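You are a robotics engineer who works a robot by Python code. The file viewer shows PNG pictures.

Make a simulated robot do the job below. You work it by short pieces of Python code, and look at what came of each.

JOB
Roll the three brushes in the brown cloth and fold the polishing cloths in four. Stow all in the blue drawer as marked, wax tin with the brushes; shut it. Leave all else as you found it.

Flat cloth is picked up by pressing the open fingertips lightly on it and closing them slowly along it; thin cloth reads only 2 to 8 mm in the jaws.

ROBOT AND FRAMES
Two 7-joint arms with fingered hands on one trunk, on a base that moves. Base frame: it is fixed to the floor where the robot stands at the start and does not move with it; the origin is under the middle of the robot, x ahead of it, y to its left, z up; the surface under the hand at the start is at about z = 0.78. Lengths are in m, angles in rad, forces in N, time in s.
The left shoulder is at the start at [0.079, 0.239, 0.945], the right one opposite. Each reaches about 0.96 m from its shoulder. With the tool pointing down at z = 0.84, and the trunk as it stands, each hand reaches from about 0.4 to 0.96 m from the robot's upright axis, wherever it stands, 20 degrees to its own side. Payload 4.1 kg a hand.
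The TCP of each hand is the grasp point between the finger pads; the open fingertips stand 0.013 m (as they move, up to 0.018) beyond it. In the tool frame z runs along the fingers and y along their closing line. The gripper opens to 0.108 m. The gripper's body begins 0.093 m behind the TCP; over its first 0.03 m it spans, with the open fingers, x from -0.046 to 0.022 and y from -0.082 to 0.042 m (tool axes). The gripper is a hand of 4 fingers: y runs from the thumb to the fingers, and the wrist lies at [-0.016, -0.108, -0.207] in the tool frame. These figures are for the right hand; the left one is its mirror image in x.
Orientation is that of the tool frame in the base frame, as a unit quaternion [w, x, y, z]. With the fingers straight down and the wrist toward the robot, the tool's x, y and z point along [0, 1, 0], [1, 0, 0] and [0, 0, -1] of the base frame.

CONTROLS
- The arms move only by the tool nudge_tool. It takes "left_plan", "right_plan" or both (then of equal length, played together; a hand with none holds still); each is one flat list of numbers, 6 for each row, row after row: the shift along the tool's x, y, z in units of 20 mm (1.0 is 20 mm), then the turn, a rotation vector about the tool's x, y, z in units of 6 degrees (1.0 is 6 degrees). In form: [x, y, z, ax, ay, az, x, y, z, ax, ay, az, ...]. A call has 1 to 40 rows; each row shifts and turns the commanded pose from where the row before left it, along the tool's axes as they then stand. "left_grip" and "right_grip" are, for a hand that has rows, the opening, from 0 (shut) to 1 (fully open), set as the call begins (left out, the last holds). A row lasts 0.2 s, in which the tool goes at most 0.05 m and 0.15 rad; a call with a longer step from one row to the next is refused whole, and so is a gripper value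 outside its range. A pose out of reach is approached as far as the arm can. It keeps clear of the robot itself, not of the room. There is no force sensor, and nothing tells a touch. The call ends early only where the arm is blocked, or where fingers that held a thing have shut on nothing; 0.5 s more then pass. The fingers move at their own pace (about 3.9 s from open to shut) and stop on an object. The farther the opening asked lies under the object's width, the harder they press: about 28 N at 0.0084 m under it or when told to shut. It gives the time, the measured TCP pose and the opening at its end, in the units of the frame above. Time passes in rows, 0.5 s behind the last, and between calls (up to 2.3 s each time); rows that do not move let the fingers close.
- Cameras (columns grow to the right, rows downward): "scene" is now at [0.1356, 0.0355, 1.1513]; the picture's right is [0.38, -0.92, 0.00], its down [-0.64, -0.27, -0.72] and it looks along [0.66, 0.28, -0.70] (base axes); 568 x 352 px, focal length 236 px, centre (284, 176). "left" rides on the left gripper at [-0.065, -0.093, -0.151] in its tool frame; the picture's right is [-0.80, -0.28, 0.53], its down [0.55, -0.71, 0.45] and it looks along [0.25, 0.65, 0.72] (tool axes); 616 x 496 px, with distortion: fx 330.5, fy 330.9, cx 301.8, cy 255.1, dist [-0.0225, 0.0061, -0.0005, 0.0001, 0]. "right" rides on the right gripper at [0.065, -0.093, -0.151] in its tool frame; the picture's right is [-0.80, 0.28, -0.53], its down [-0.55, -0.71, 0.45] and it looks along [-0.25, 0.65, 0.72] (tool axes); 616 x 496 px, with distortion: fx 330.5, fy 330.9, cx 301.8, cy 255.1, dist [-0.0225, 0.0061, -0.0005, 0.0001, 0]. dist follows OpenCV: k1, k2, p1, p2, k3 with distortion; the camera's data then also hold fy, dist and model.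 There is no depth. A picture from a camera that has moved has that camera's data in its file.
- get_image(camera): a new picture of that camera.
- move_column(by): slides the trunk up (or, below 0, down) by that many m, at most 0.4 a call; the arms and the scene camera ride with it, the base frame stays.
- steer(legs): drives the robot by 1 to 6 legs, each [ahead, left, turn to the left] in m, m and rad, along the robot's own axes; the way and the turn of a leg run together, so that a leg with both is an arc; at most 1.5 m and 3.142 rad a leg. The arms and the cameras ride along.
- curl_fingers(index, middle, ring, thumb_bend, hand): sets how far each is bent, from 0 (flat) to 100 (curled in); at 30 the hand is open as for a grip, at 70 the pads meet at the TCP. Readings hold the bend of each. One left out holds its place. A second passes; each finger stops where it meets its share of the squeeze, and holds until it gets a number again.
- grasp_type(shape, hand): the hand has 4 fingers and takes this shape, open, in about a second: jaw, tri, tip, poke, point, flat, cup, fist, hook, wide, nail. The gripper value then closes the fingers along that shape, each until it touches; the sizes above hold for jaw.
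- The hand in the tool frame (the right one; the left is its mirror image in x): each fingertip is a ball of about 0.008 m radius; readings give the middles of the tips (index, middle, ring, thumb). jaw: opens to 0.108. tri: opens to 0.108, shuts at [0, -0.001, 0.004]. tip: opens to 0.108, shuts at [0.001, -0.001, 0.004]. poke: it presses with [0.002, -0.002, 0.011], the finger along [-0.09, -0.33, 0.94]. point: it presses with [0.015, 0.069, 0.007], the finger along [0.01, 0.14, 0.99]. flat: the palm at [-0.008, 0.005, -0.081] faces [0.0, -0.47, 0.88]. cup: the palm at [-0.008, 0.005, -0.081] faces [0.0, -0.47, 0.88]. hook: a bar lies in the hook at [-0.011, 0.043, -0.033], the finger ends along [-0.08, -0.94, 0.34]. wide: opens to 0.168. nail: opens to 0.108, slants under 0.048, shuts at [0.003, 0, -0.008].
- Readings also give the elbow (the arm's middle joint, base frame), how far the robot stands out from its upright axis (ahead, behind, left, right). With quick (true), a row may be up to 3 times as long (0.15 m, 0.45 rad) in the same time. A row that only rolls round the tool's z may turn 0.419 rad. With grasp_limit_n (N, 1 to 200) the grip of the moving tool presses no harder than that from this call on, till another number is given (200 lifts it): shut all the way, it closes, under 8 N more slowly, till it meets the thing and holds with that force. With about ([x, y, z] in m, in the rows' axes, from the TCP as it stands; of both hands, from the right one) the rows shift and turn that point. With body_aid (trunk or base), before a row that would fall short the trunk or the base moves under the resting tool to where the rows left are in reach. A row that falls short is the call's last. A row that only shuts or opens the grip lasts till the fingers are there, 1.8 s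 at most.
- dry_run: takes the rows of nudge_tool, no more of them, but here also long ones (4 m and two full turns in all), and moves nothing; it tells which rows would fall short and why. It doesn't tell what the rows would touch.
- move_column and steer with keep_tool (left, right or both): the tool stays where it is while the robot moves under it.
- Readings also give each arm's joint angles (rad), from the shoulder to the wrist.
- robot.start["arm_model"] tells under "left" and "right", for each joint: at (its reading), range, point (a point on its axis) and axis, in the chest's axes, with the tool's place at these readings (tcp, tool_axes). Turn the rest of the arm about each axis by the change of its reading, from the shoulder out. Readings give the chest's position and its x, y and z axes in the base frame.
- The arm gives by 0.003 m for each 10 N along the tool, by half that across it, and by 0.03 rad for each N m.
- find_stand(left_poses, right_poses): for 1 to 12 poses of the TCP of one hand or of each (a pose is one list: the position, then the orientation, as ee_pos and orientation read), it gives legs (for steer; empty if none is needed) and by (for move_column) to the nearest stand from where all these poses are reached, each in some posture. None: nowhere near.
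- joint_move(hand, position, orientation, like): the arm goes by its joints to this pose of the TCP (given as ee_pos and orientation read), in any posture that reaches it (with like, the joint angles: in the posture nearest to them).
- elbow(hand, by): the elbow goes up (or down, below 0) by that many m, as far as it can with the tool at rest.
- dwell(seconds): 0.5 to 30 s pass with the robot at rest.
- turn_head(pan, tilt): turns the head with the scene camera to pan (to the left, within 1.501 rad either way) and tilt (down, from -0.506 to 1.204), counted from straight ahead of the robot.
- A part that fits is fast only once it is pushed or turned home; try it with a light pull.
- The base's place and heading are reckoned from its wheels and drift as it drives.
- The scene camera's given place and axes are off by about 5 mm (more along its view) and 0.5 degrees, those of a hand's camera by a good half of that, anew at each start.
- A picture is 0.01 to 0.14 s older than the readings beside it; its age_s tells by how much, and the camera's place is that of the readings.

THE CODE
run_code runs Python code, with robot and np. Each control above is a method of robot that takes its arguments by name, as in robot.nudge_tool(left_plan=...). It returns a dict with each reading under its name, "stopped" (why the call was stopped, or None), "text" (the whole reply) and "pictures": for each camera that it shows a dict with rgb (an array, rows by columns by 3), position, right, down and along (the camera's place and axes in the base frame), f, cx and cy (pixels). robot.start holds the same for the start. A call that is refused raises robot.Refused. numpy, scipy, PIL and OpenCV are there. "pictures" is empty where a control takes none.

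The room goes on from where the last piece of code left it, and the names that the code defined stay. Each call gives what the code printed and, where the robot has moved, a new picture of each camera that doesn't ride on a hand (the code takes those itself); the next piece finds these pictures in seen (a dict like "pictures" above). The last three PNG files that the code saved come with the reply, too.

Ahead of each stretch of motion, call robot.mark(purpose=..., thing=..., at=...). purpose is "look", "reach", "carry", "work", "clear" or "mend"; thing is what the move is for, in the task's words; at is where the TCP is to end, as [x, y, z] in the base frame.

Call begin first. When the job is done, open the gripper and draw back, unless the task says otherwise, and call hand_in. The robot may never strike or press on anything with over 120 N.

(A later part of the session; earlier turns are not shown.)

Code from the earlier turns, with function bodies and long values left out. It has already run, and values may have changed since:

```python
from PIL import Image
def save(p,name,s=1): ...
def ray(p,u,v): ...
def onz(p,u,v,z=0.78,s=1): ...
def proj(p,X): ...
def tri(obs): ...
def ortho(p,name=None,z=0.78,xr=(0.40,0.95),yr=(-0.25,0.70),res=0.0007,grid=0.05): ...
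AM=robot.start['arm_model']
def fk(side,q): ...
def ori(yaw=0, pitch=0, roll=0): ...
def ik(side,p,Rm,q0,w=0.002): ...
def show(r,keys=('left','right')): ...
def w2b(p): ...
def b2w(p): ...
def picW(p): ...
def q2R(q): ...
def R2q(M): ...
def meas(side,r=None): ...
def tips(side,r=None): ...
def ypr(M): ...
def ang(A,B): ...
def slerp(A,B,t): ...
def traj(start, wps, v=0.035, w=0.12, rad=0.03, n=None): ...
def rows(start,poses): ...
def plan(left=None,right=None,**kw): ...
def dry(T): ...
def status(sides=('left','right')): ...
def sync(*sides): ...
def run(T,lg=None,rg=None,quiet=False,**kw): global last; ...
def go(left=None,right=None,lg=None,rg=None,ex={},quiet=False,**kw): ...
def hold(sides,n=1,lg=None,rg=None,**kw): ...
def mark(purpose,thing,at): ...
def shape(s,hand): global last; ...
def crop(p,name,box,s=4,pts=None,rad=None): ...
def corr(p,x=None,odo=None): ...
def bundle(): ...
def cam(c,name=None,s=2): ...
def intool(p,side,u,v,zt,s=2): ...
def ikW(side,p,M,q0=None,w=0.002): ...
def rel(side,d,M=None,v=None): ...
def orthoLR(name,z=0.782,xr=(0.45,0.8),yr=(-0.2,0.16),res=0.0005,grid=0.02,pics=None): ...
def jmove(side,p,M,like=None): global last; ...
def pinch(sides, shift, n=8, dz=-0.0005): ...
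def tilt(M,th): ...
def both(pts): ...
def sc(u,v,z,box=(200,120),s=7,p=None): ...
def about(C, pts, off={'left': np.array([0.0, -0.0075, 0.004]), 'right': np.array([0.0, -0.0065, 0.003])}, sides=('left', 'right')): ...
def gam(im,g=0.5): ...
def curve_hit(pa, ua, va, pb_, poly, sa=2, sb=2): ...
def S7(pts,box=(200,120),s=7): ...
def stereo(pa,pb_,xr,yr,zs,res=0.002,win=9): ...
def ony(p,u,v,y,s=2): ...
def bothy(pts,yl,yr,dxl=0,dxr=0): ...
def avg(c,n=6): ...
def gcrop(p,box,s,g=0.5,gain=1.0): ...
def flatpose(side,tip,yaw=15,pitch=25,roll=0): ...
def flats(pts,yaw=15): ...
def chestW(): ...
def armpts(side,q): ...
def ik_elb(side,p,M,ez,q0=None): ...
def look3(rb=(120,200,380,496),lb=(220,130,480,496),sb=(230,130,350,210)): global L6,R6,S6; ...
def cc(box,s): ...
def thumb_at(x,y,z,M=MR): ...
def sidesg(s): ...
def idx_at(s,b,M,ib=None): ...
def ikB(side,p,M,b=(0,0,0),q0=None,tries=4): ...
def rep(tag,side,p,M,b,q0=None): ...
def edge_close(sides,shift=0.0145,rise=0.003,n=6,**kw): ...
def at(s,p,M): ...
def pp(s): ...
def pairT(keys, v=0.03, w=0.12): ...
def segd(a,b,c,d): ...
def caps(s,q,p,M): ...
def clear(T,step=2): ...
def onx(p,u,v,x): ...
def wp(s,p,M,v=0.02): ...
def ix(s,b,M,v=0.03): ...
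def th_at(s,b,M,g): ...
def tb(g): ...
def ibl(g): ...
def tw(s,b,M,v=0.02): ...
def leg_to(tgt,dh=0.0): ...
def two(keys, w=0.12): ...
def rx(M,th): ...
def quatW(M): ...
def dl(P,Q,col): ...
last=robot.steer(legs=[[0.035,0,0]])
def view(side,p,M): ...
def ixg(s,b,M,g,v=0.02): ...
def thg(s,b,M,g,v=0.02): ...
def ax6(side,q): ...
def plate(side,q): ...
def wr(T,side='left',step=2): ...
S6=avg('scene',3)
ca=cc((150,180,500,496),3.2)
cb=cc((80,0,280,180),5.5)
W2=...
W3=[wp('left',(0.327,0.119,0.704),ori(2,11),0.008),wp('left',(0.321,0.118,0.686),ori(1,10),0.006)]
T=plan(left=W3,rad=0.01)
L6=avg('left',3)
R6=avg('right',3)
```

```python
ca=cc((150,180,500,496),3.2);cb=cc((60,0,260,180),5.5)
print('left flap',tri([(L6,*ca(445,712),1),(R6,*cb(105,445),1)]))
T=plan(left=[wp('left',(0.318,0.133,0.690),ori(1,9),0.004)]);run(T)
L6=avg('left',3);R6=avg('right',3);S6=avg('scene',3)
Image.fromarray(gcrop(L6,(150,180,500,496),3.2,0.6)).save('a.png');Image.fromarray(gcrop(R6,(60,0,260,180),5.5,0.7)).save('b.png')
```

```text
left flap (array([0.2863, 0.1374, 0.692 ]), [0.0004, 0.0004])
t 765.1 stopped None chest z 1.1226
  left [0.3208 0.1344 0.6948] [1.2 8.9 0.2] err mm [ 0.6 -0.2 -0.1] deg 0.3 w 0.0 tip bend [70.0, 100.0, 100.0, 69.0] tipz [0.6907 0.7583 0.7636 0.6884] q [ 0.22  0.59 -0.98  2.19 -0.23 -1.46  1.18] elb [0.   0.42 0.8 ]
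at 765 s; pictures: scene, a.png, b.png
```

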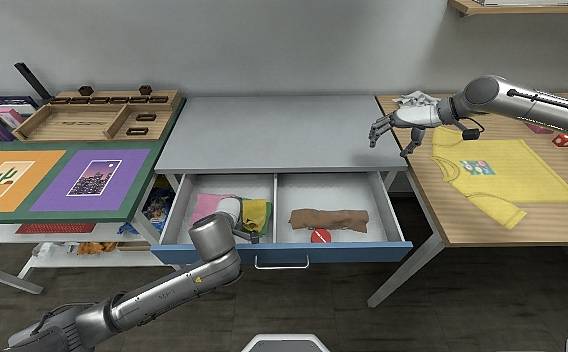

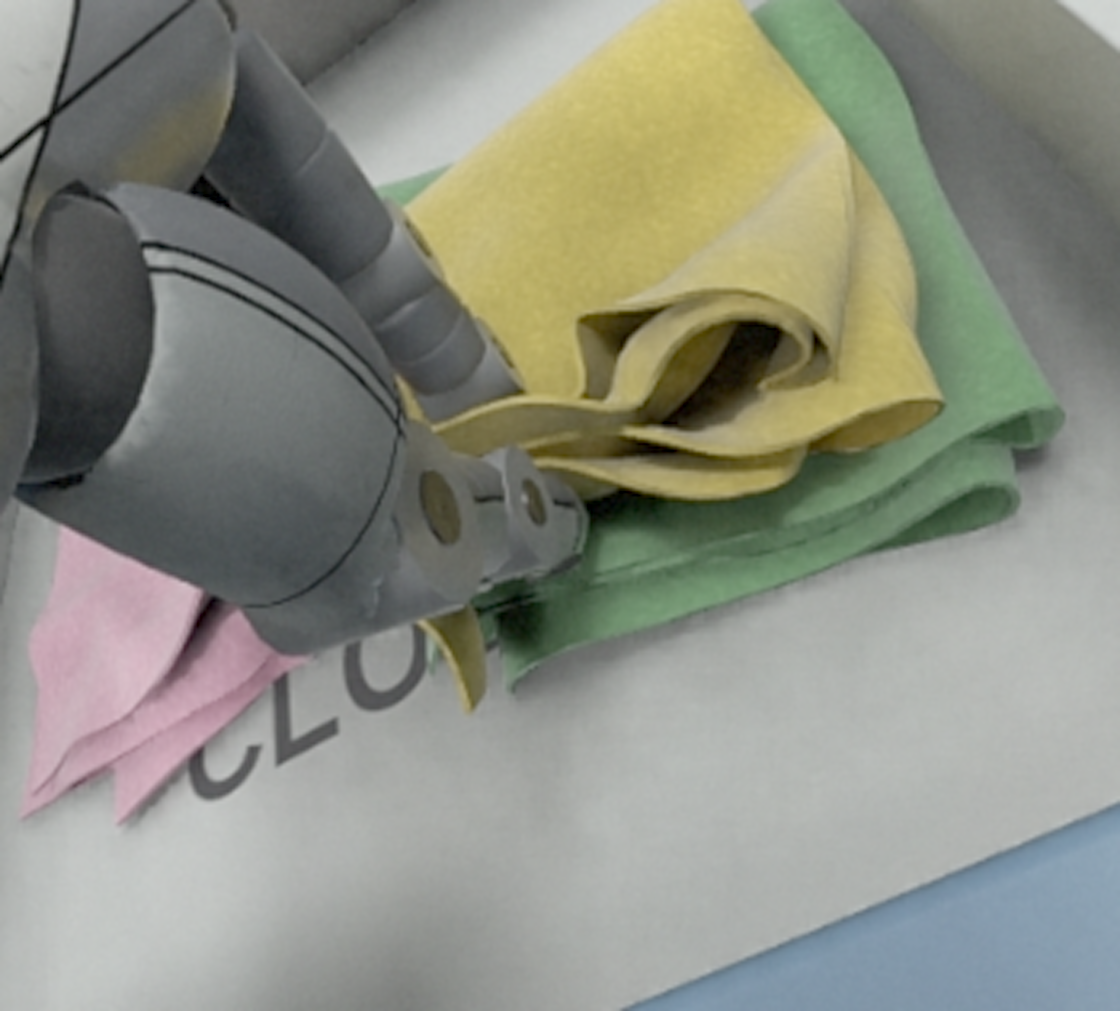

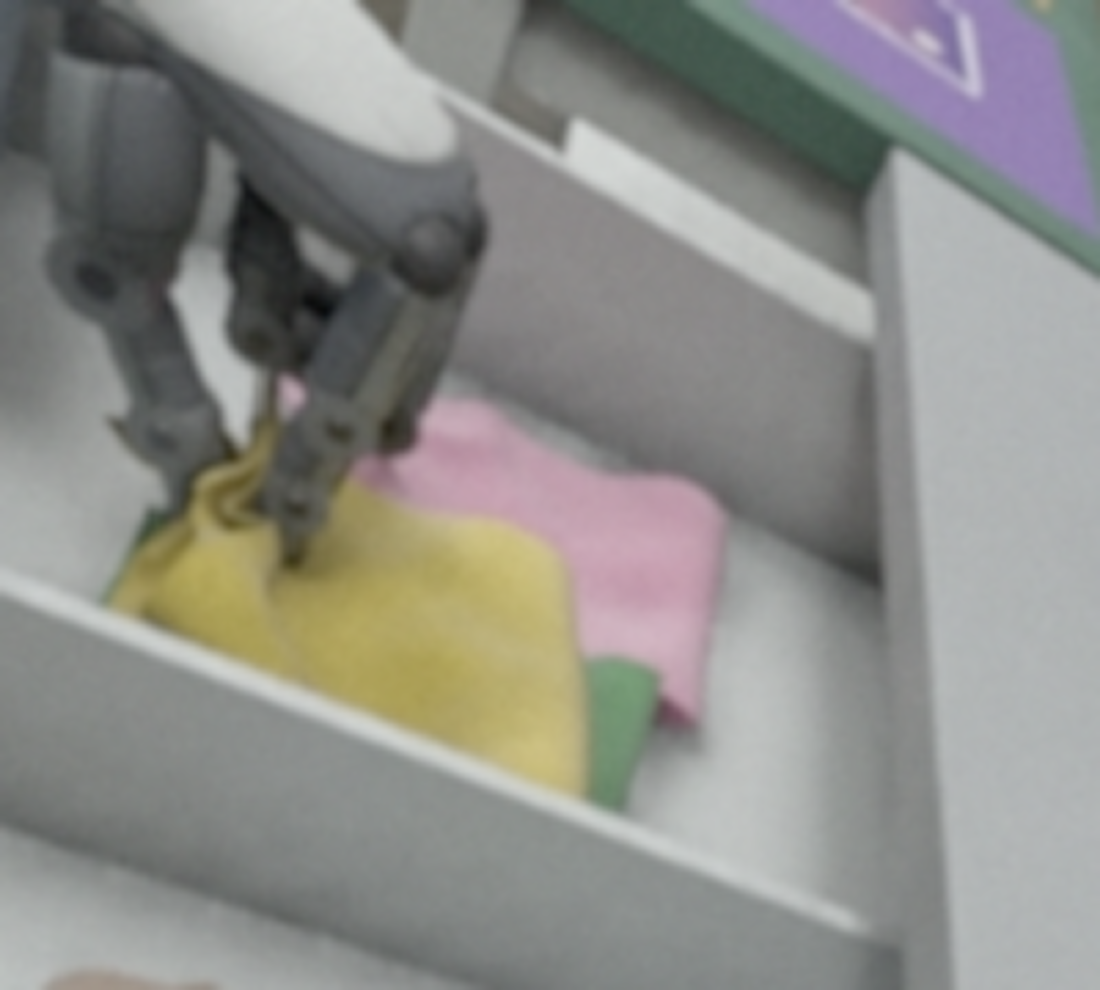

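```python
mark('clear','yellow polishing cloth',(0.32,0.13,0.80))
g=0.34
T=plan(left=[ixg('left',(0.311,0.131,0.6835),ori(1,-7),g,0.004)],n=8);run(T,lg=g,quiet=True);print(tips('left')[[0,3]].round(4))
L6=avg('left',3);R6=avg('right',3)
Image.fromarray(gcrop(L6,(150,150,500,466),3.2,0.6)).save('a.png');Image.fromarray(gcrop(R6,(40,0,240,180),5.5,0.7)).save('b.png')
```

```text
[[0.3115 0.1295 0.6836]
 [0.2601 0.1302 0.6918]]
at 767 s; pictures: scene, a.png, b.png
```

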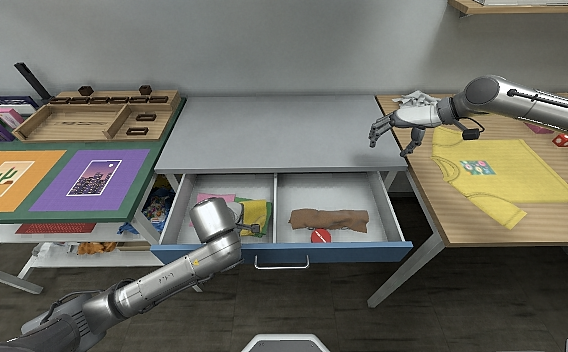

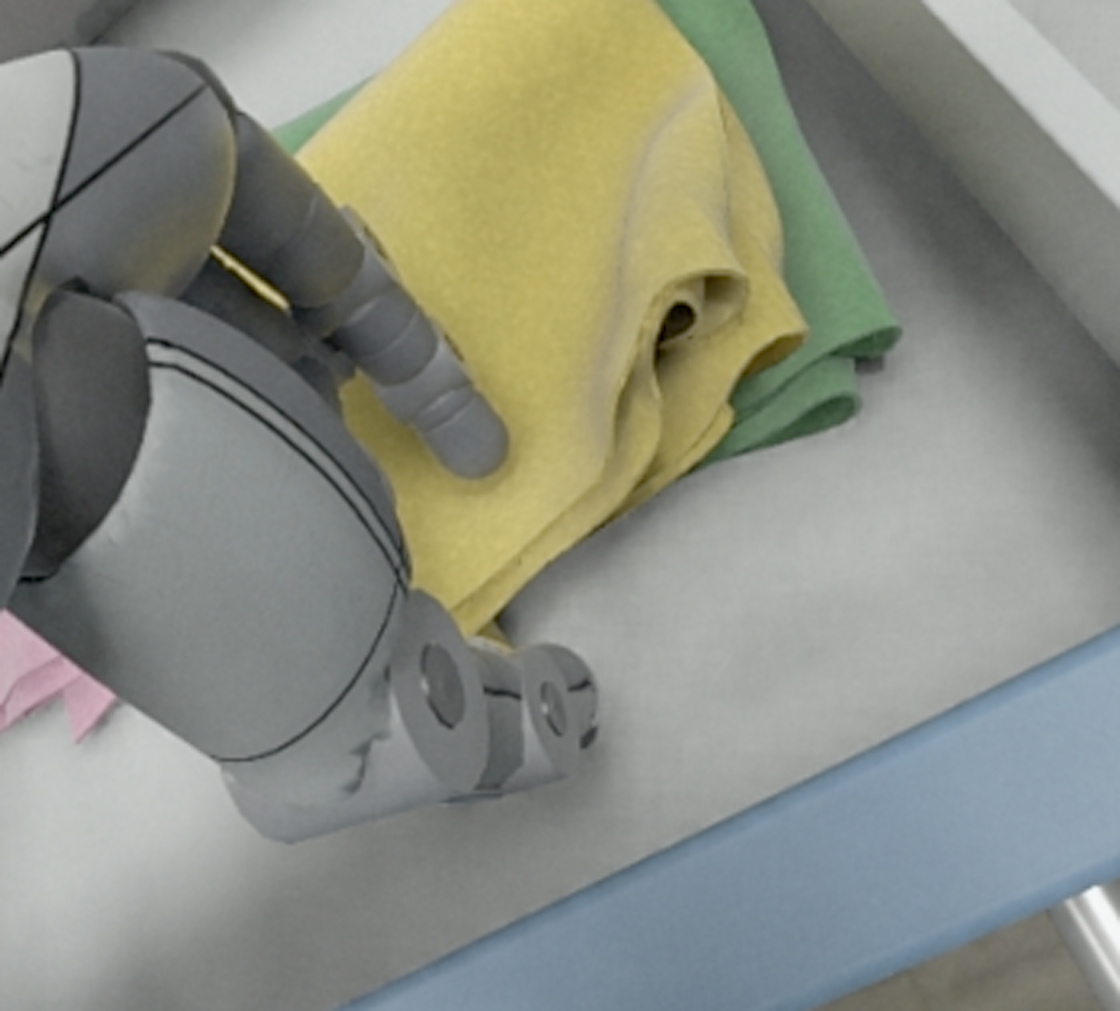

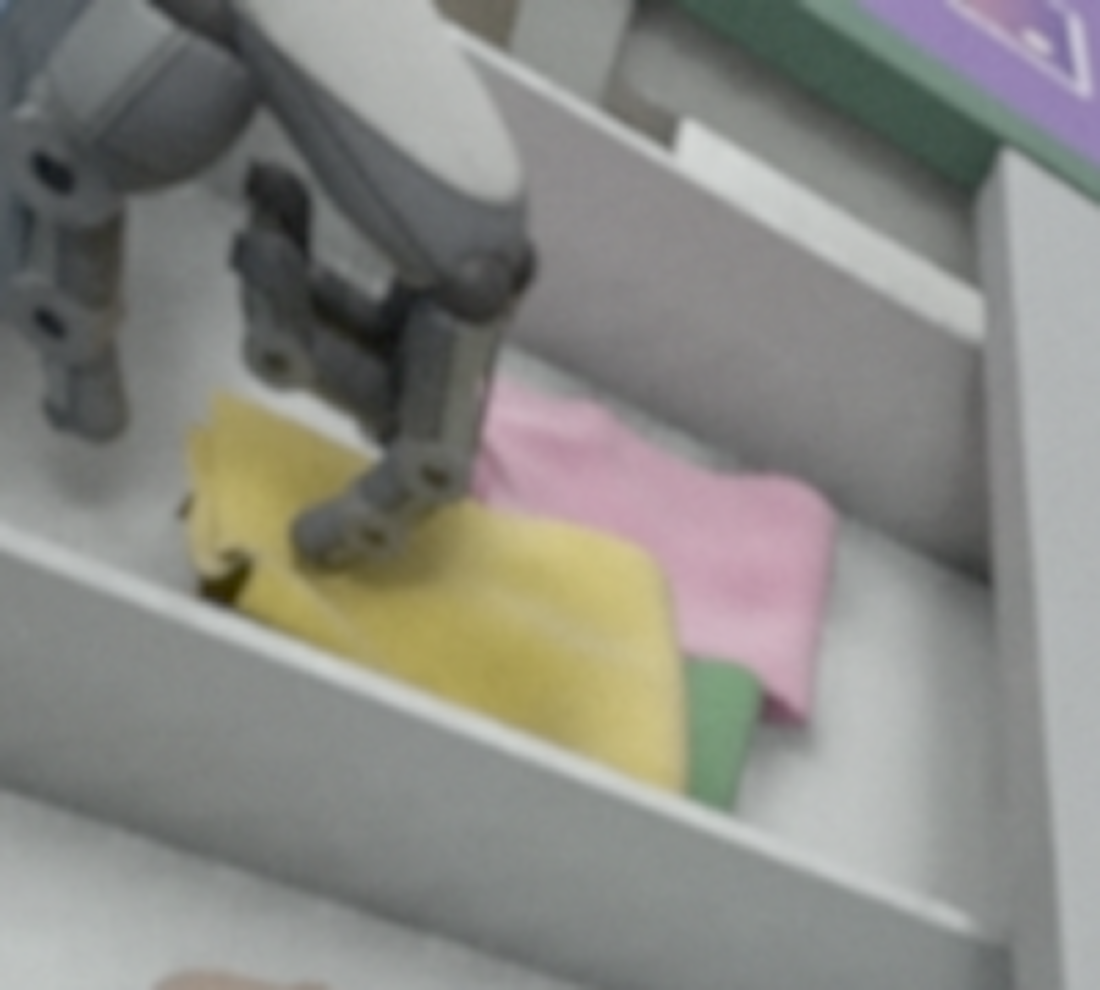

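```python
T=plan(left=[((0.287,0.131,0.715),ori(1,-5),0.012),((0.295,0.16,0.785),ori(-1,3),0.022),((0.305,0.25,0.825),ori(-4,8),0.025)],rad=0.02);wr(T,step=3)
mark('clear','yellow polishing cloth',T['left'][-1][0]);run(T)
L6=avg('left',5);R6=avg('right',4);S6=avg('scene',4)
Image.fromarray(gcrop(L6,(200,200,560,496),3.4,0.65)).save('a.png');Image.fromarray(gcrop(R6,(40,20,240,180),5.5,0.7)).save('b.png');Image.fromarray(gcrop(S6,(170,165,290,255),9,0.7)).save('c.png')
```

```text
0 tcp [0.286 0.131 0.702] plate [0.14  0.134 0.834] elb [0.08 0.46 0.87] err 0.0
3 tcp [0.291 0.145 0.749] plate [0.134 0.159 0.868] elb [0.11 0.49 0.92] err 0.0
6 tcp [0.298 0.186 0.796] plate [0.13  0.189 0.901] elb [0.05 0.51 0.9 ] err 0.0
9 tcp [0.305 0.25  0.825] plate [0.151 0.19  0.959] elb [-0.04  0.3   0.75] err 0.1
t 769.9 stopped None chest z 1.1227
  left [0.3063 0.2498 0.8248] [-4.1  7.8 -0.2] err mm [ 1.3 -0.2 -0.2] deg 0.3 w 0.0384 tip bend [56.0, 93.0, 95.0, 56.0] tipz [0.8241 0.8748 0.8829 0.8186] q [ 0.09  0.14 -0.13  2.52  0.05 -1.8   0.18] elb [-0.04  0.28  0.75]
at 770 s; pictures: scene, a.png, b.png, c.png
```

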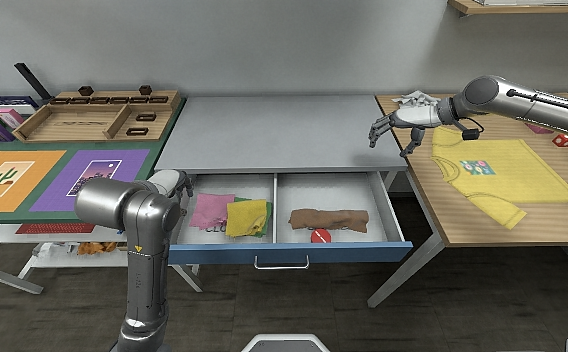

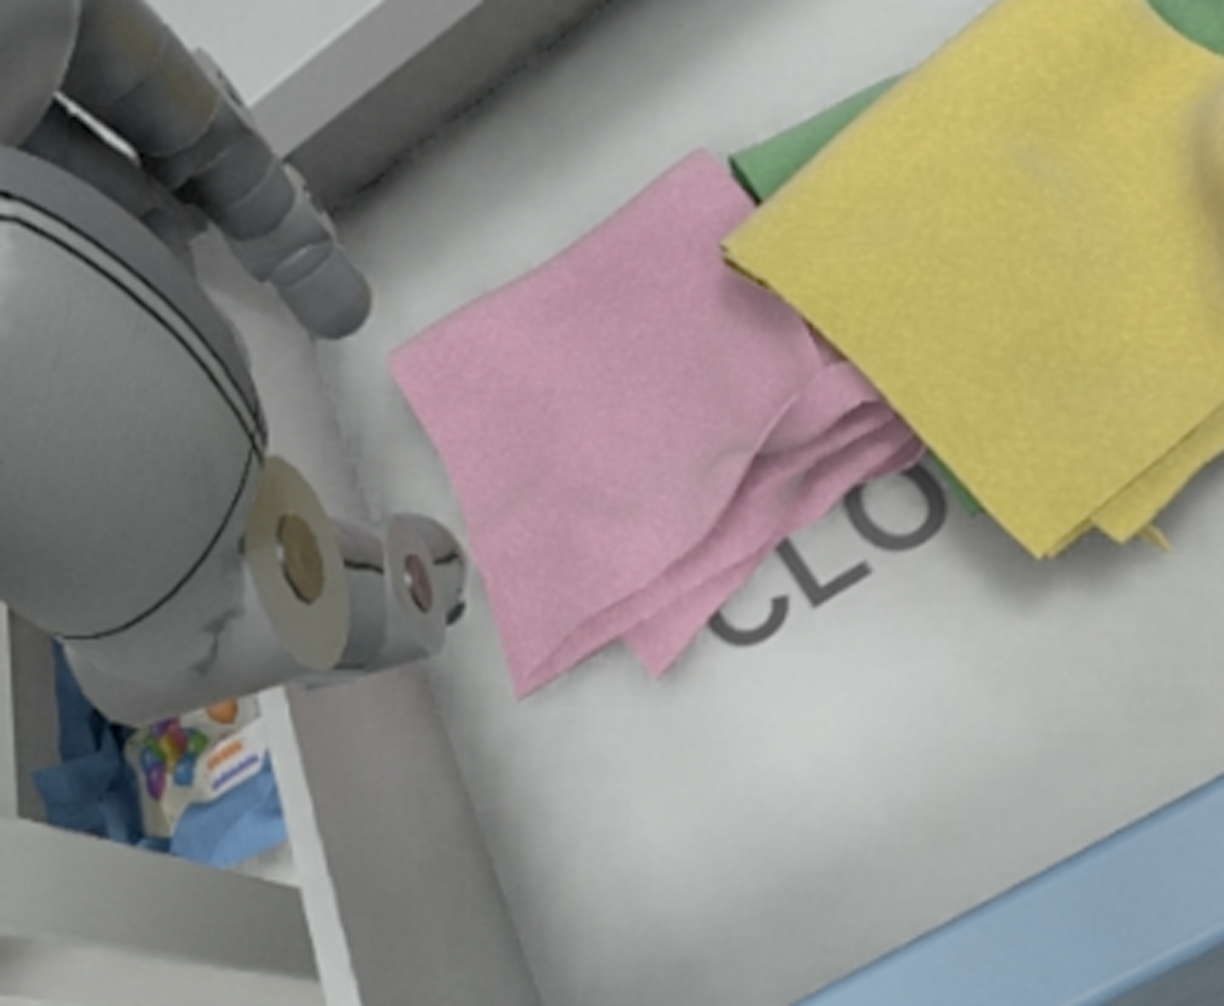

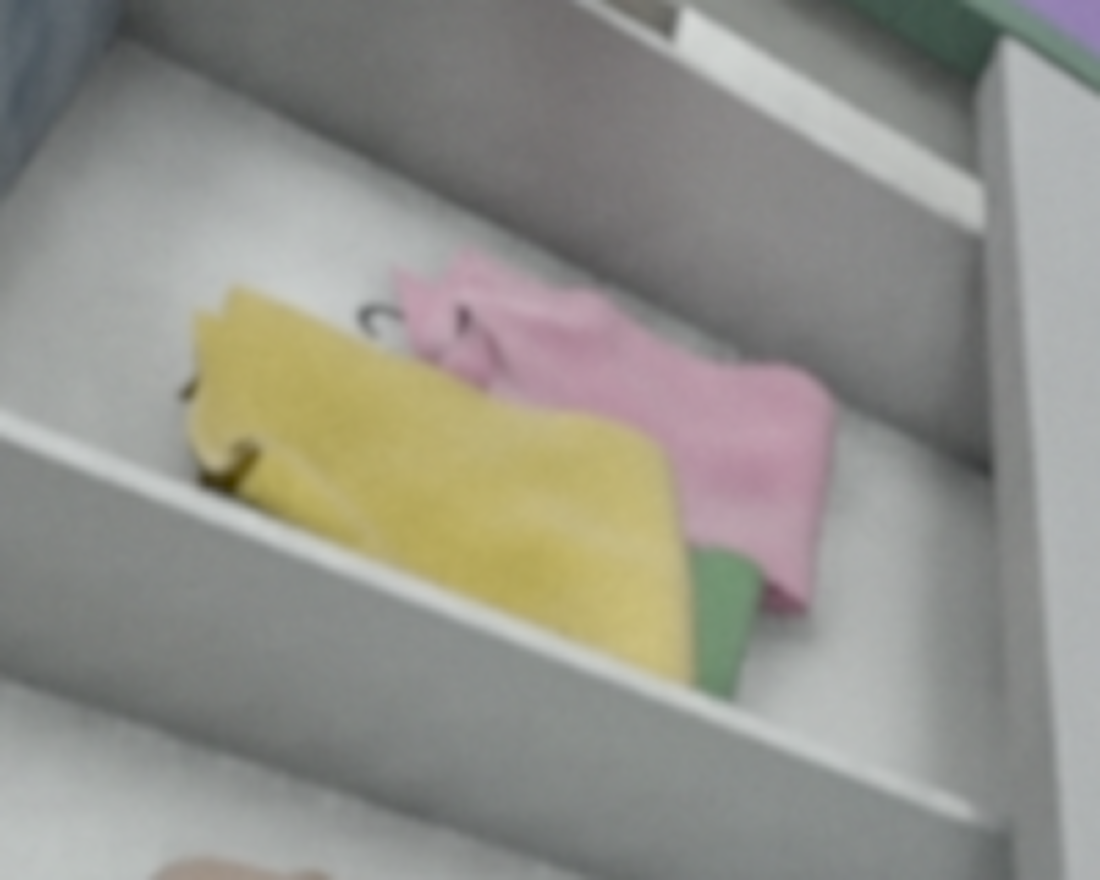

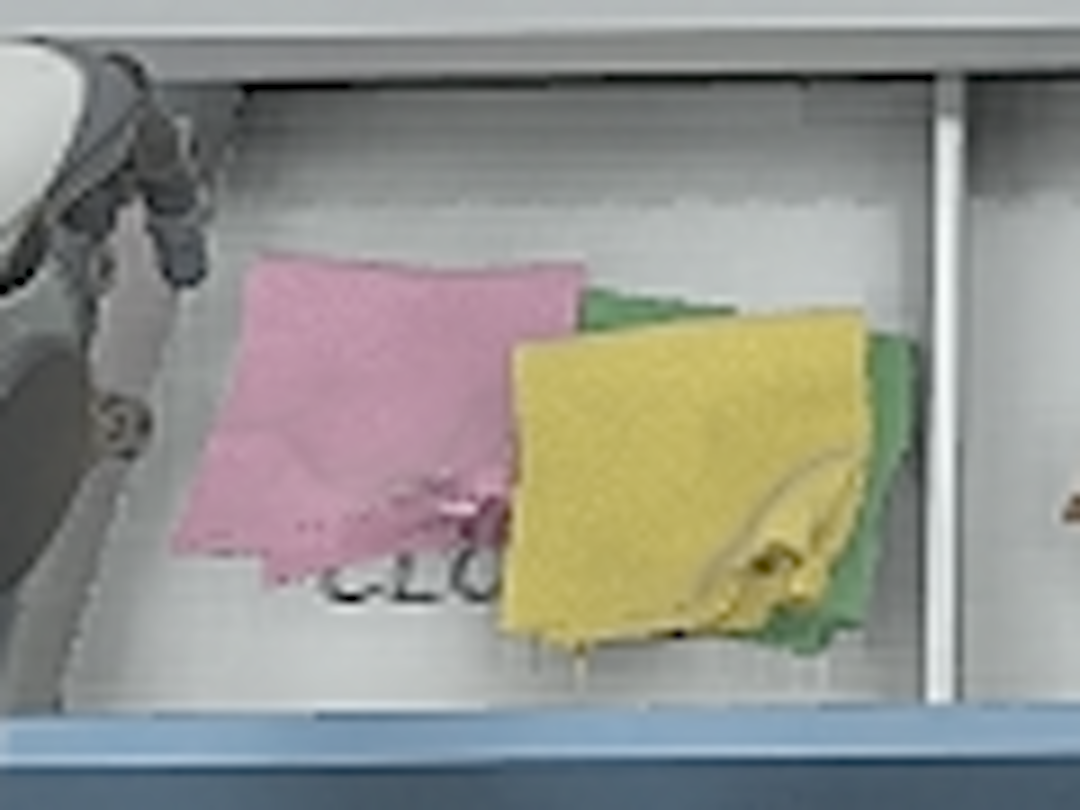

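```python
L6=avg('left',8);S6=avg('scene',8)
Image.fromarray(gcrop(L6,(380,140,616,400),4.5,0.65)).save('a.png')
a=ortho(L6,None,z=0.68,xr=(0.24,0.49),yr=(0.01,0.33),res=0.0003,grid=0.02);Image.fromarray(a).save('b.png')
a=ortho(S6,None,z=0.68,xr=(0.2,0.5),yr=(-0.33,0.33),res=0.0005,grid=0.05);Image.fromarray(a).save('c.png')
ca=cc((200,200,560,496),3.4);cb=cc((40,20,240,180),5.5)
for n,a,b in [('y top corner',(1043,557),(232,288)),('y 2nd',(1120,542),(197,315)),('y tip',(1168,550),(183,398)),('y back left',(725,243),(640,425)),('pink corner',(520,697),(462,250)),('pink c2',(658,678),(395,268)),('pink back left',(392,355),(815,378))]:
    print(n,tri([(L6,*ca(*a),1),(R6,*cb(*b),1)]))
```

```text
y top corner (array([0.2842, 0.1713, 0.6867]), [0.0002, 0.0002])
y 2nd (array([0.2799, 0.1571, 0.6835]), [0.0001, 0.0001])
y tip (array([0.2807, 0.1483, 0.6638]), [0.0005, 0.0005])
y back left (array([0.3873, 0.1816, 0.698 ]), [0.002, 0.002])
pink corner (array([0.3291, 0.3015, 0.6609]), [0.0006, 0.0006])
pink c2 (array([0.3137, 0.2633, 0.6641]), [0.0002, 0.0002])
pink back left (array([0.4399, 0.2898, 0.6837]), [0.0006, 0.0006])
at 770 s; pictures: a.png, b.png, c.png
```

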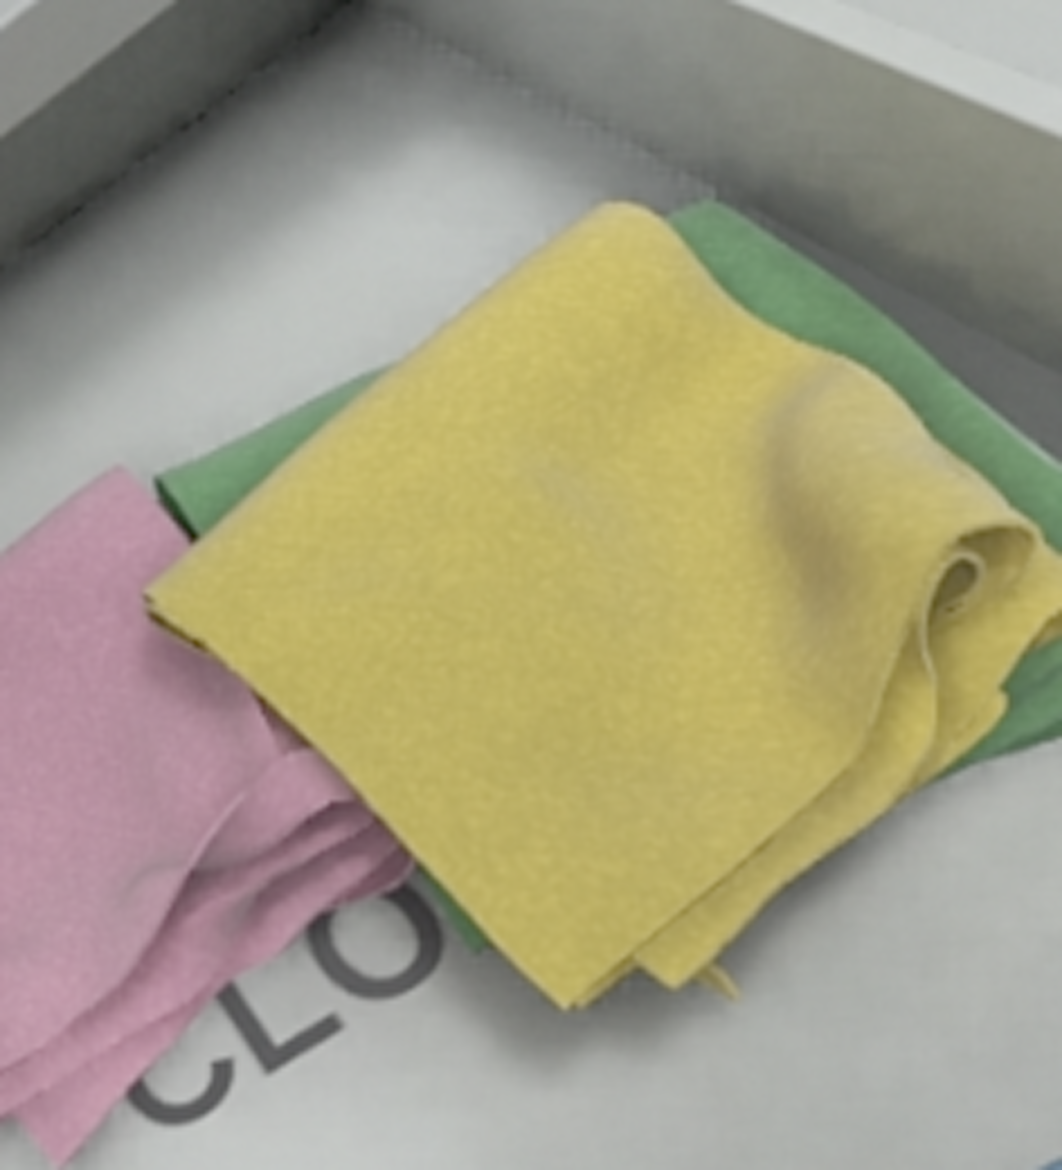

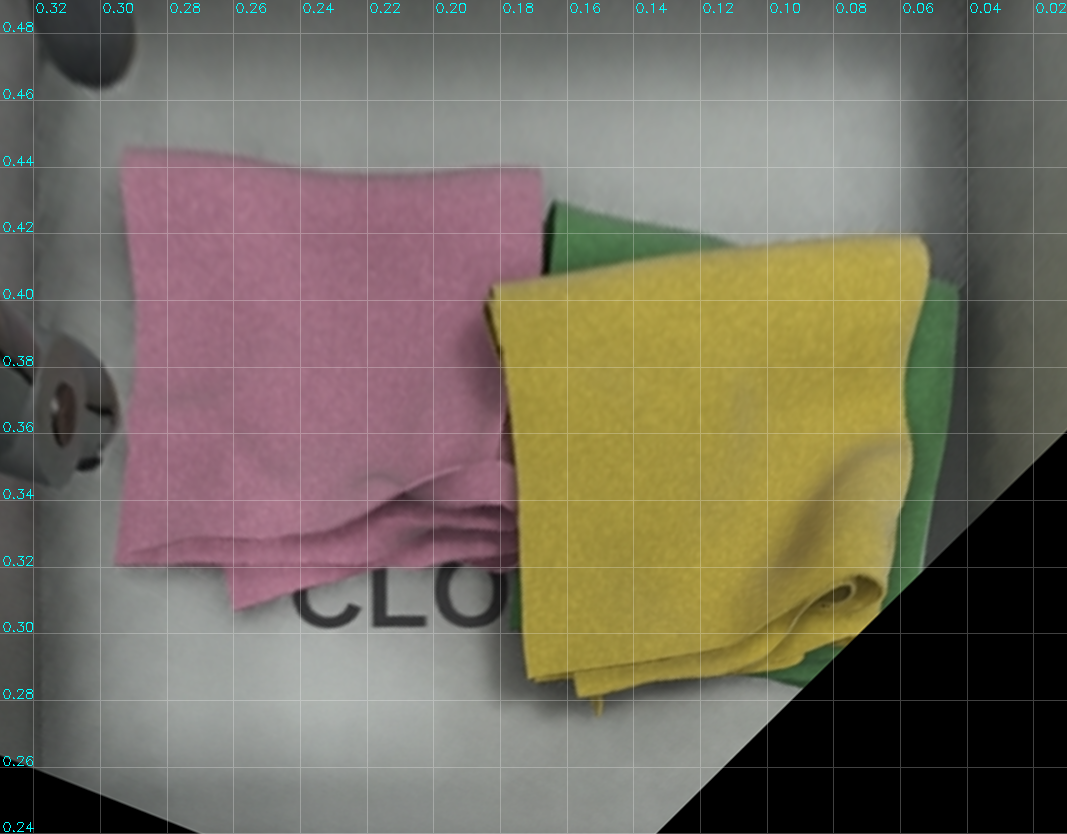

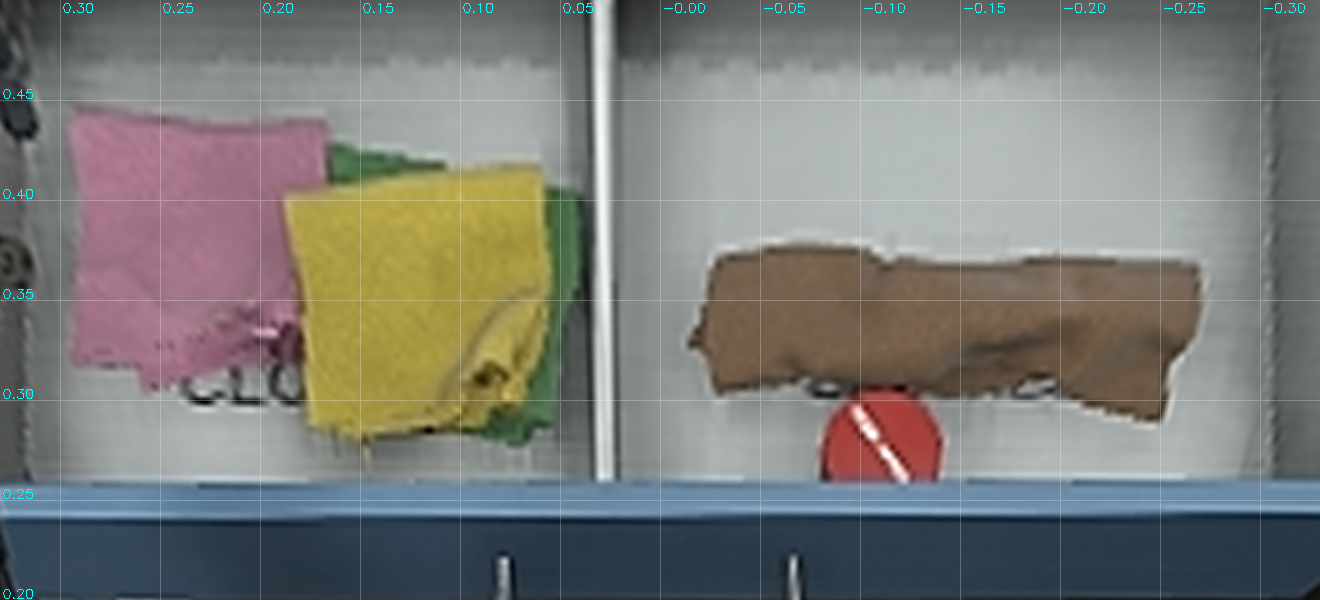

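```python
print(armpts('right',np.array(last['right_joint angles'])).round(3));print(AM['right']['range'])
cs=cc((0,0,568,352),1)
Image.fromarray(gcrop(S6,(150,220,430,290),5,0.7)).save('c.png')
yq=-0.115
WA=[((0.31,-0.17,0.845),ori(66,22),0.03),((0.168,-0.10,0.805),ori(68,38),0.025),((0.160,yq,0.715),ori(54,58),0.02),((0.192,yq,0.700),ori(46,63),0.012)]
WB=[((0.495,yq,0.695),ori(10,78),0.016)]
T=plan(right=WA+WB,rad=0.025);wr(T,'right',step=3);dry(T);clear(T,step=5)
```

```text
[[-0.104 -0.172  1.123]
 [-0.087 -0.243  1.131]
 [-0.041 -0.349  1.13 ]
 [ 0.094 -0.582  1.123]
 [ 0.195 -0.538  1.113]
 [ 0.401 -0.439  1.065]
 [ 0.418 -0.403  1.028]]
[[-1.15192, 2.96706], [-0.40143, 2.56563], [-2.56563, 2.56563], [0.03491, 2.51327], [-2.86234, 2.86234], [-2.00713, 2.00713], [-3.00197, 3.00197]]
0 tcp [ 0.428 -0.28   0.875] plate [ 0.306 -0.349  1.049] elb [ 0.08 -0.58  1.03] err 0.0
3 tcp [ 0.364 -0.22   0.858] plate [ 0.226 -0.318  1.007] elb [ 0.03 -0.57  0.97] err 0.0
6 tcp [ 0.299 -0.165  0.842] plate [ 0.152 -0.286  0.966] elb [-0.01 -0.55  0.91] err 0.0
9 tcp [ 0.234 -0.132  0.824] plate [ 0.173 -0.328  0.842] elb [ 0.01 -0.6   1.02] err 0.0
12 tcp [ 0.172 -0.103  0.799] plate [ 0.103 -0.296  0.789] elb [-0.09 -0.57  0.92] err 0.0
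15 tcp [ 0.162 -0.111  0.741] plate [ 0.045 -0.308  0.678] elb [-0.24 -0.46  0.83] err 0.0
18 tcp [ 0.181 -0.115  0.705] plate [-0.016 -0.248  0.639] elb [-0.24 -0.45  0.82] err 0.0
21 tcp [ 0.224 -0.115  0.699] plate [ 0.001 -0.215  0.642] elb [-0.22 -0.43  0.81] err 0.0
24 tcp [ 0.272 -0.115  0.699] plate [ 0.03  -0.188  0.657] elb [-0.19 -0.42  0.79] err 0.0
27 tcp [ 0.32  -0.115  0.698] plate [ 0.06  -0.171  0.685] elb [-0.13 -0.44  0.79] err 0.0
30 tcp [ 0.367 -0.115  0.697] plate [ 0.1   -0.152  0.686] elb [-0.09 -0.42  0.78] err 0.0
33 tcp [ 0.415 -0.115  0.696] plate [ 0.142 -0.13   0.68 ] elb [-0.05 -0.4   0.77] err 0.0
36 tcp [ 0.463 -0.115  0.696] plate [ 0.187 -0.106  0.672] elb [-0.01 -0.37  0.77] err 0.0
38 tcp [ 0.495 -0.115  0.695] plate [ 0.22  -0.088  0.665] elb [ 0.02 -0.35  0.77] err 0.0
DRY 39 rows: every row is in reach
right fingertips at the last pose, as now bent (base frame): [[0.6, 0.141, 0.736], [0.606, 0.123, 0.737], [0.606, 0.104, 0.737], [0.586, 0.122, 0.651]]
0 gap 0.337 upper-upper err 0.1 0.0 elb [-0.04  0.3   0.75] [ 0.08 -0.58  1.03]
5 gap 0.338 upper-upper err 0.1 0.0 elb [-0.04  0.3   0.75] [ 0.   -0.56  0.92]
10 gap 0.297 cam-fing err 0.1 15.7 elb [-0.04  0.3   0.75] [-0.13 -0.32  0.75]
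15 gap 0.326 cam-fing err 0.1 0.0 elb [-0.04  0.3   0.75] [-0.27 -0.43  0.82]
20 gap 0.338 upper-upper err 0.1 0.0 elb [-0.04  0.3   0.75] [-0.28 -0.31  0.78]
25 gap 0.338 upper-upper err 0.1 0.0 elb [-0.04  0.3   0.75] [-0.23 -0.27  0.76]
30 gap 0.338 upper-upper err 0.1 0.0 elb [-0.04  0.3   0.75] [-0.17 -0.23  0.74]
35 gap 0.332 upper-upper err 0.1 0.0 elb [-0.04  0.3   0.75] [-0.09 -0.18  0.74]
38 gap 0.308 upper-upper err 0.1 0.0 elb [-0.04  0.3   0.75] [-0.04 -0.16  0.75]
at 770 s; pictures: scene, c.png
```

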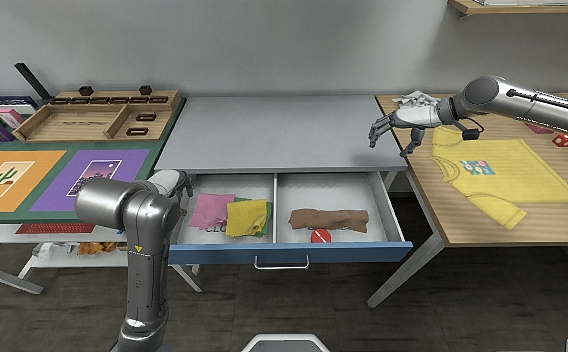

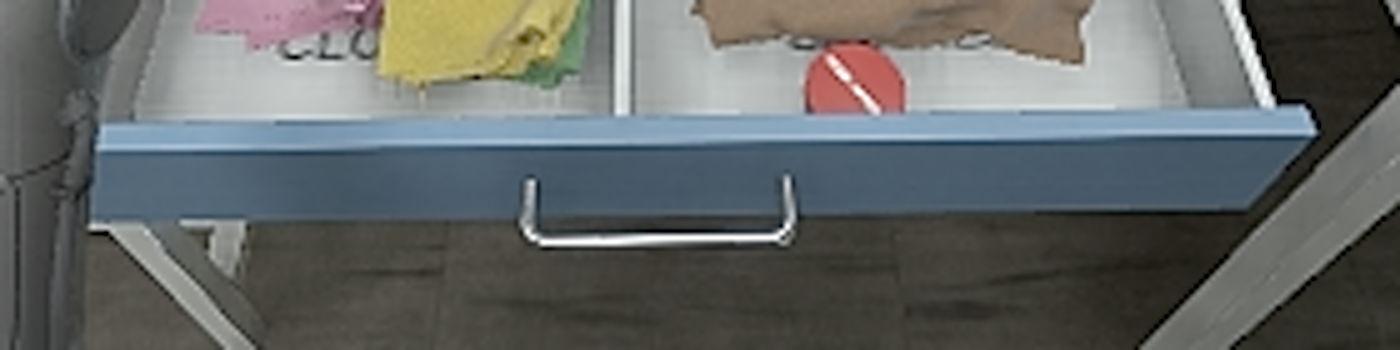

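```python
cs=cc((150,220,430,290),5)
print('front top outer',[onz(S6,*cs(u,v),0.752).round(3) for u,v in [(100,150),(700,143),(1315,135)]],'bottom',onx(S6,*cs(900,212),0.206).round(3),'post',onx(S6,*cs(788,178),0.206).round(3))
yq=-0.115
WA=[((0.31,-0.17,0.84),ori(66,27),0.03),((0.168,-0.105,0.80),ori(64,44),0.025),((0.158,yq,0.72),ori(42,60),0.02),((0.178,yq,0.700),ori(30,66),0.012)]
WB=[((0.205,yq,0.699),ori(28,67),0.009),((0.465,yq,0.693),ori(8,78),0.016),((0.485,yq,0.693),ori(8,78),0.007)]
T=plan(right=WA+WB,rad=0.025);wr(T,'right',step=3);dry(T)
```

```text
front top outer [array([0.209, 0.292, 0.752]), array([ 0.21 , -0.017,  0.752]), array([ 0.211, -0.333,  0.752])] bottom [ 0.206 -0.131  0.666] post [ 0.206 -0.064  0.716]
0 tcp [ 0.429 -0.28   0.874] plate [ 0.305 -0.351  1.048] elb [ 0.07 -0.57  1.02] err 0.0
3 tcp [ 0.365 -0.221  0.856] plate [ 0.224 -0.324  1.002] elb [ 0.02 -0.57  0.95] err 0.0
6 tcp [ 0.3   -0.166  0.837] plate [ 0.148 -0.293  0.957] elb [-0.04 -0.54  0.89] err 0.0
9 tcp [ 0.234 -0.135  0.819] plate [ 0.157 -0.333  0.818] elb [-0.03 -0.6   0.99] err 0.0
12 tcp [ 0.172 -0.108  0.794] plate [ 0.097 -0.289  0.765] elb [-0.16 -0.53  0.87] err 0.0
15 tcp [ 0.161 -0.113  0.739] plate [-0.01  -0.269  0.665] elb [-0.29 -0.41  0.83] err 0.0
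18 tcp [ 0.175 -0.115  0.704] plate [-0.073 -0.168  0.676] elb [-0.29 -0.39  0.82] err 0.0
21 tcp [ 0.202 -0.115  0.699] plate [-0.061 -0.171  0.724] elb [-0.2  -0.47  0.83] err 0.0
24 tcp [ 0.245 -0.115  0.698] plate [-0.024 -0.159  0.717] elb [-0.18 -0.45  0.81] err 0.0
27 tcp [ 0.293 -0.115  0.697] plate [ 0.019 -0.145  0.708] elb [-0.15 -0.43  0.79] err 0.0
30 tcp [ 0.341 -0.115  0.696] plate [ 0.064 -0.129  0.698] elb [-0.11 -0.41  0.78] err 0.0
33 tcp [ 0.388 -0.115  0.695] plate [ 0.109 -0.113  0.687] elb [-0.08 -0.39  0.77] err 0.0
36 tcp [ 0.436 -0.115  0.694] plate [ 0.157 -0.095  0.676] elb [-0.04 -0.37  0.76] err 0.0
39 tcp [ 0.471 -0.115  0.693] plate [ 0.194 -0.083  0.668] elb [-0.   -0.35  0.76] err 0.0
41 tcp [ 0.485 -0.115  0.693] plate [ 0.208 -0.082  0.667] elb [ 0.01 -0.34  0.77] err 0.0
DRY 42 rows: every row is in reach
right fingertips at the last pose, as now bent (base frame): [[0.577, 0.138, 0.734], [0.582, 0.12, 0.735], [0.581, 0.101, 0.735], [0.561, 0.121, 0.649]]
at 770 s; pictures: scene
```

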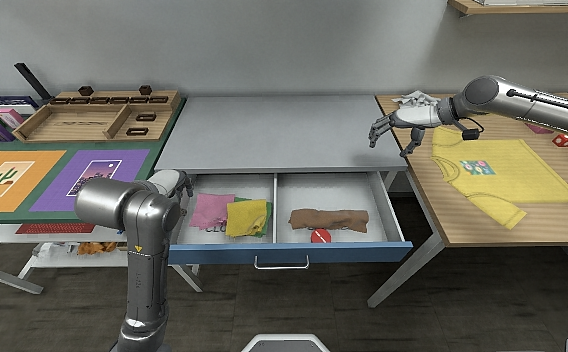

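```python
T=plan(right=WA,rad=0.025)
mark('reach','blue drawer',T['right'][-1][0]);run(T,rg=0.0);print(tips('right').round(3))
R6=avg('right',2);Image.fromarray(gcrop(R6,(0,0,616,496),1.8,0.7)).save('a.png')
```

```text
t 774.2 stopped None chest z 1.1228
  right [ 0.1771 -0.1152  0.7002] [29.6 66.2  0.6] err mm [-0.9 -0.2  0.2] deg 0.3 w 0.0 jaw bend [70.0, 71.0, 71.0, 71.0] tipz [0.7023 0.7009 0.7044 0.6923] q [-0.52  0.53 -0.75  2.06  0.44  0.52 -0.41] elb [-0.28 -0.41  0.82]
[[ 0.177 -0.104  0.702]
 [ 0.187 -0.122  0.701]
 [ 0.193 -0.139  0.704]
 [ 0.175 -0.115  0.692]]
at 774 s; pictures: scene, a.png
```

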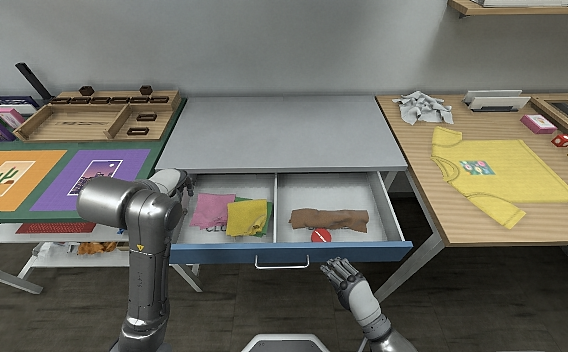

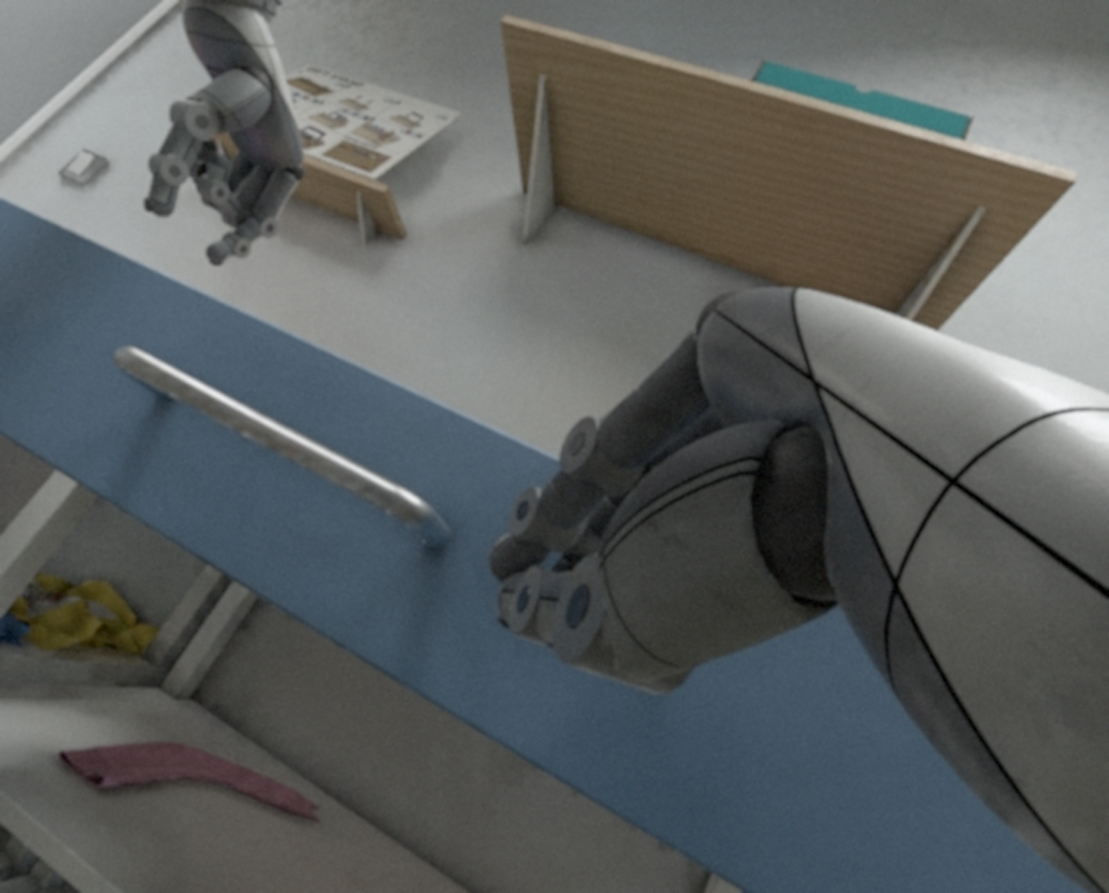

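```python
WB=[((0.205,yq,0.699),ori(25,68),0.008),((0.32,yq,0.697),ori(12,73),0.015),((0.465,yq,0.694),ori(6,78),0.016),((0.488,yq,0.694),ori(6,78),0.007)]
T=plan(right=WB,rad=0.02);dry(T)
mark('work','blue drawer',(0.50,yq,0.694));run(T);print(tips('right').round(3))
R6=avg('right',3);L6=avg('left',3);S6=avg('scene',3)
Image.fromarray(gcrop(R6,(0,0,616,496),1.8,0.6)).save('a.png');Image.fromarray(gcrop(L6,(0,0,616,496),1.8,0.6)).save('b.png');Image.fromarray(gcrop(S6,(140,140,430,240),4.5,0.6)).save('c.png')
```

```text
DRY 24 rows: every row is in reach
right fingertips at the last pose, as now bent (base frame): [[0.586, 0.138, 0.697], [0.59, 0.119, 0.696], [0.589, 0.101, 0.699], [0.583, 0.129, 0.687]]
t 779.4 stopped None chest z 1.123
  right [ 0.4827 -0.1123  0.6956] [ 5.1 77.9  1.2] err mm [-5.3  2.7  1.6] deg 0.4 w 0.0 jaw bend [71.0, 72.0, 71.0, 69.0] tipz [0.6975 0.6962 0.6996 0.6872] q [ 0.07  0.04 -0.45  1.39  0.59  0.67 -0.58] elb [-0.05 -0.24  0.74]
[[ 0.487 -0.103  0.698]
 [ 0.488 -0.122  0.696]
 [ 0.486 -0.14   0.7  ]
 [ 0.483 -0.11   0.687]]
at 779 s; pictures: scene, a.png, b.png, c.png
```

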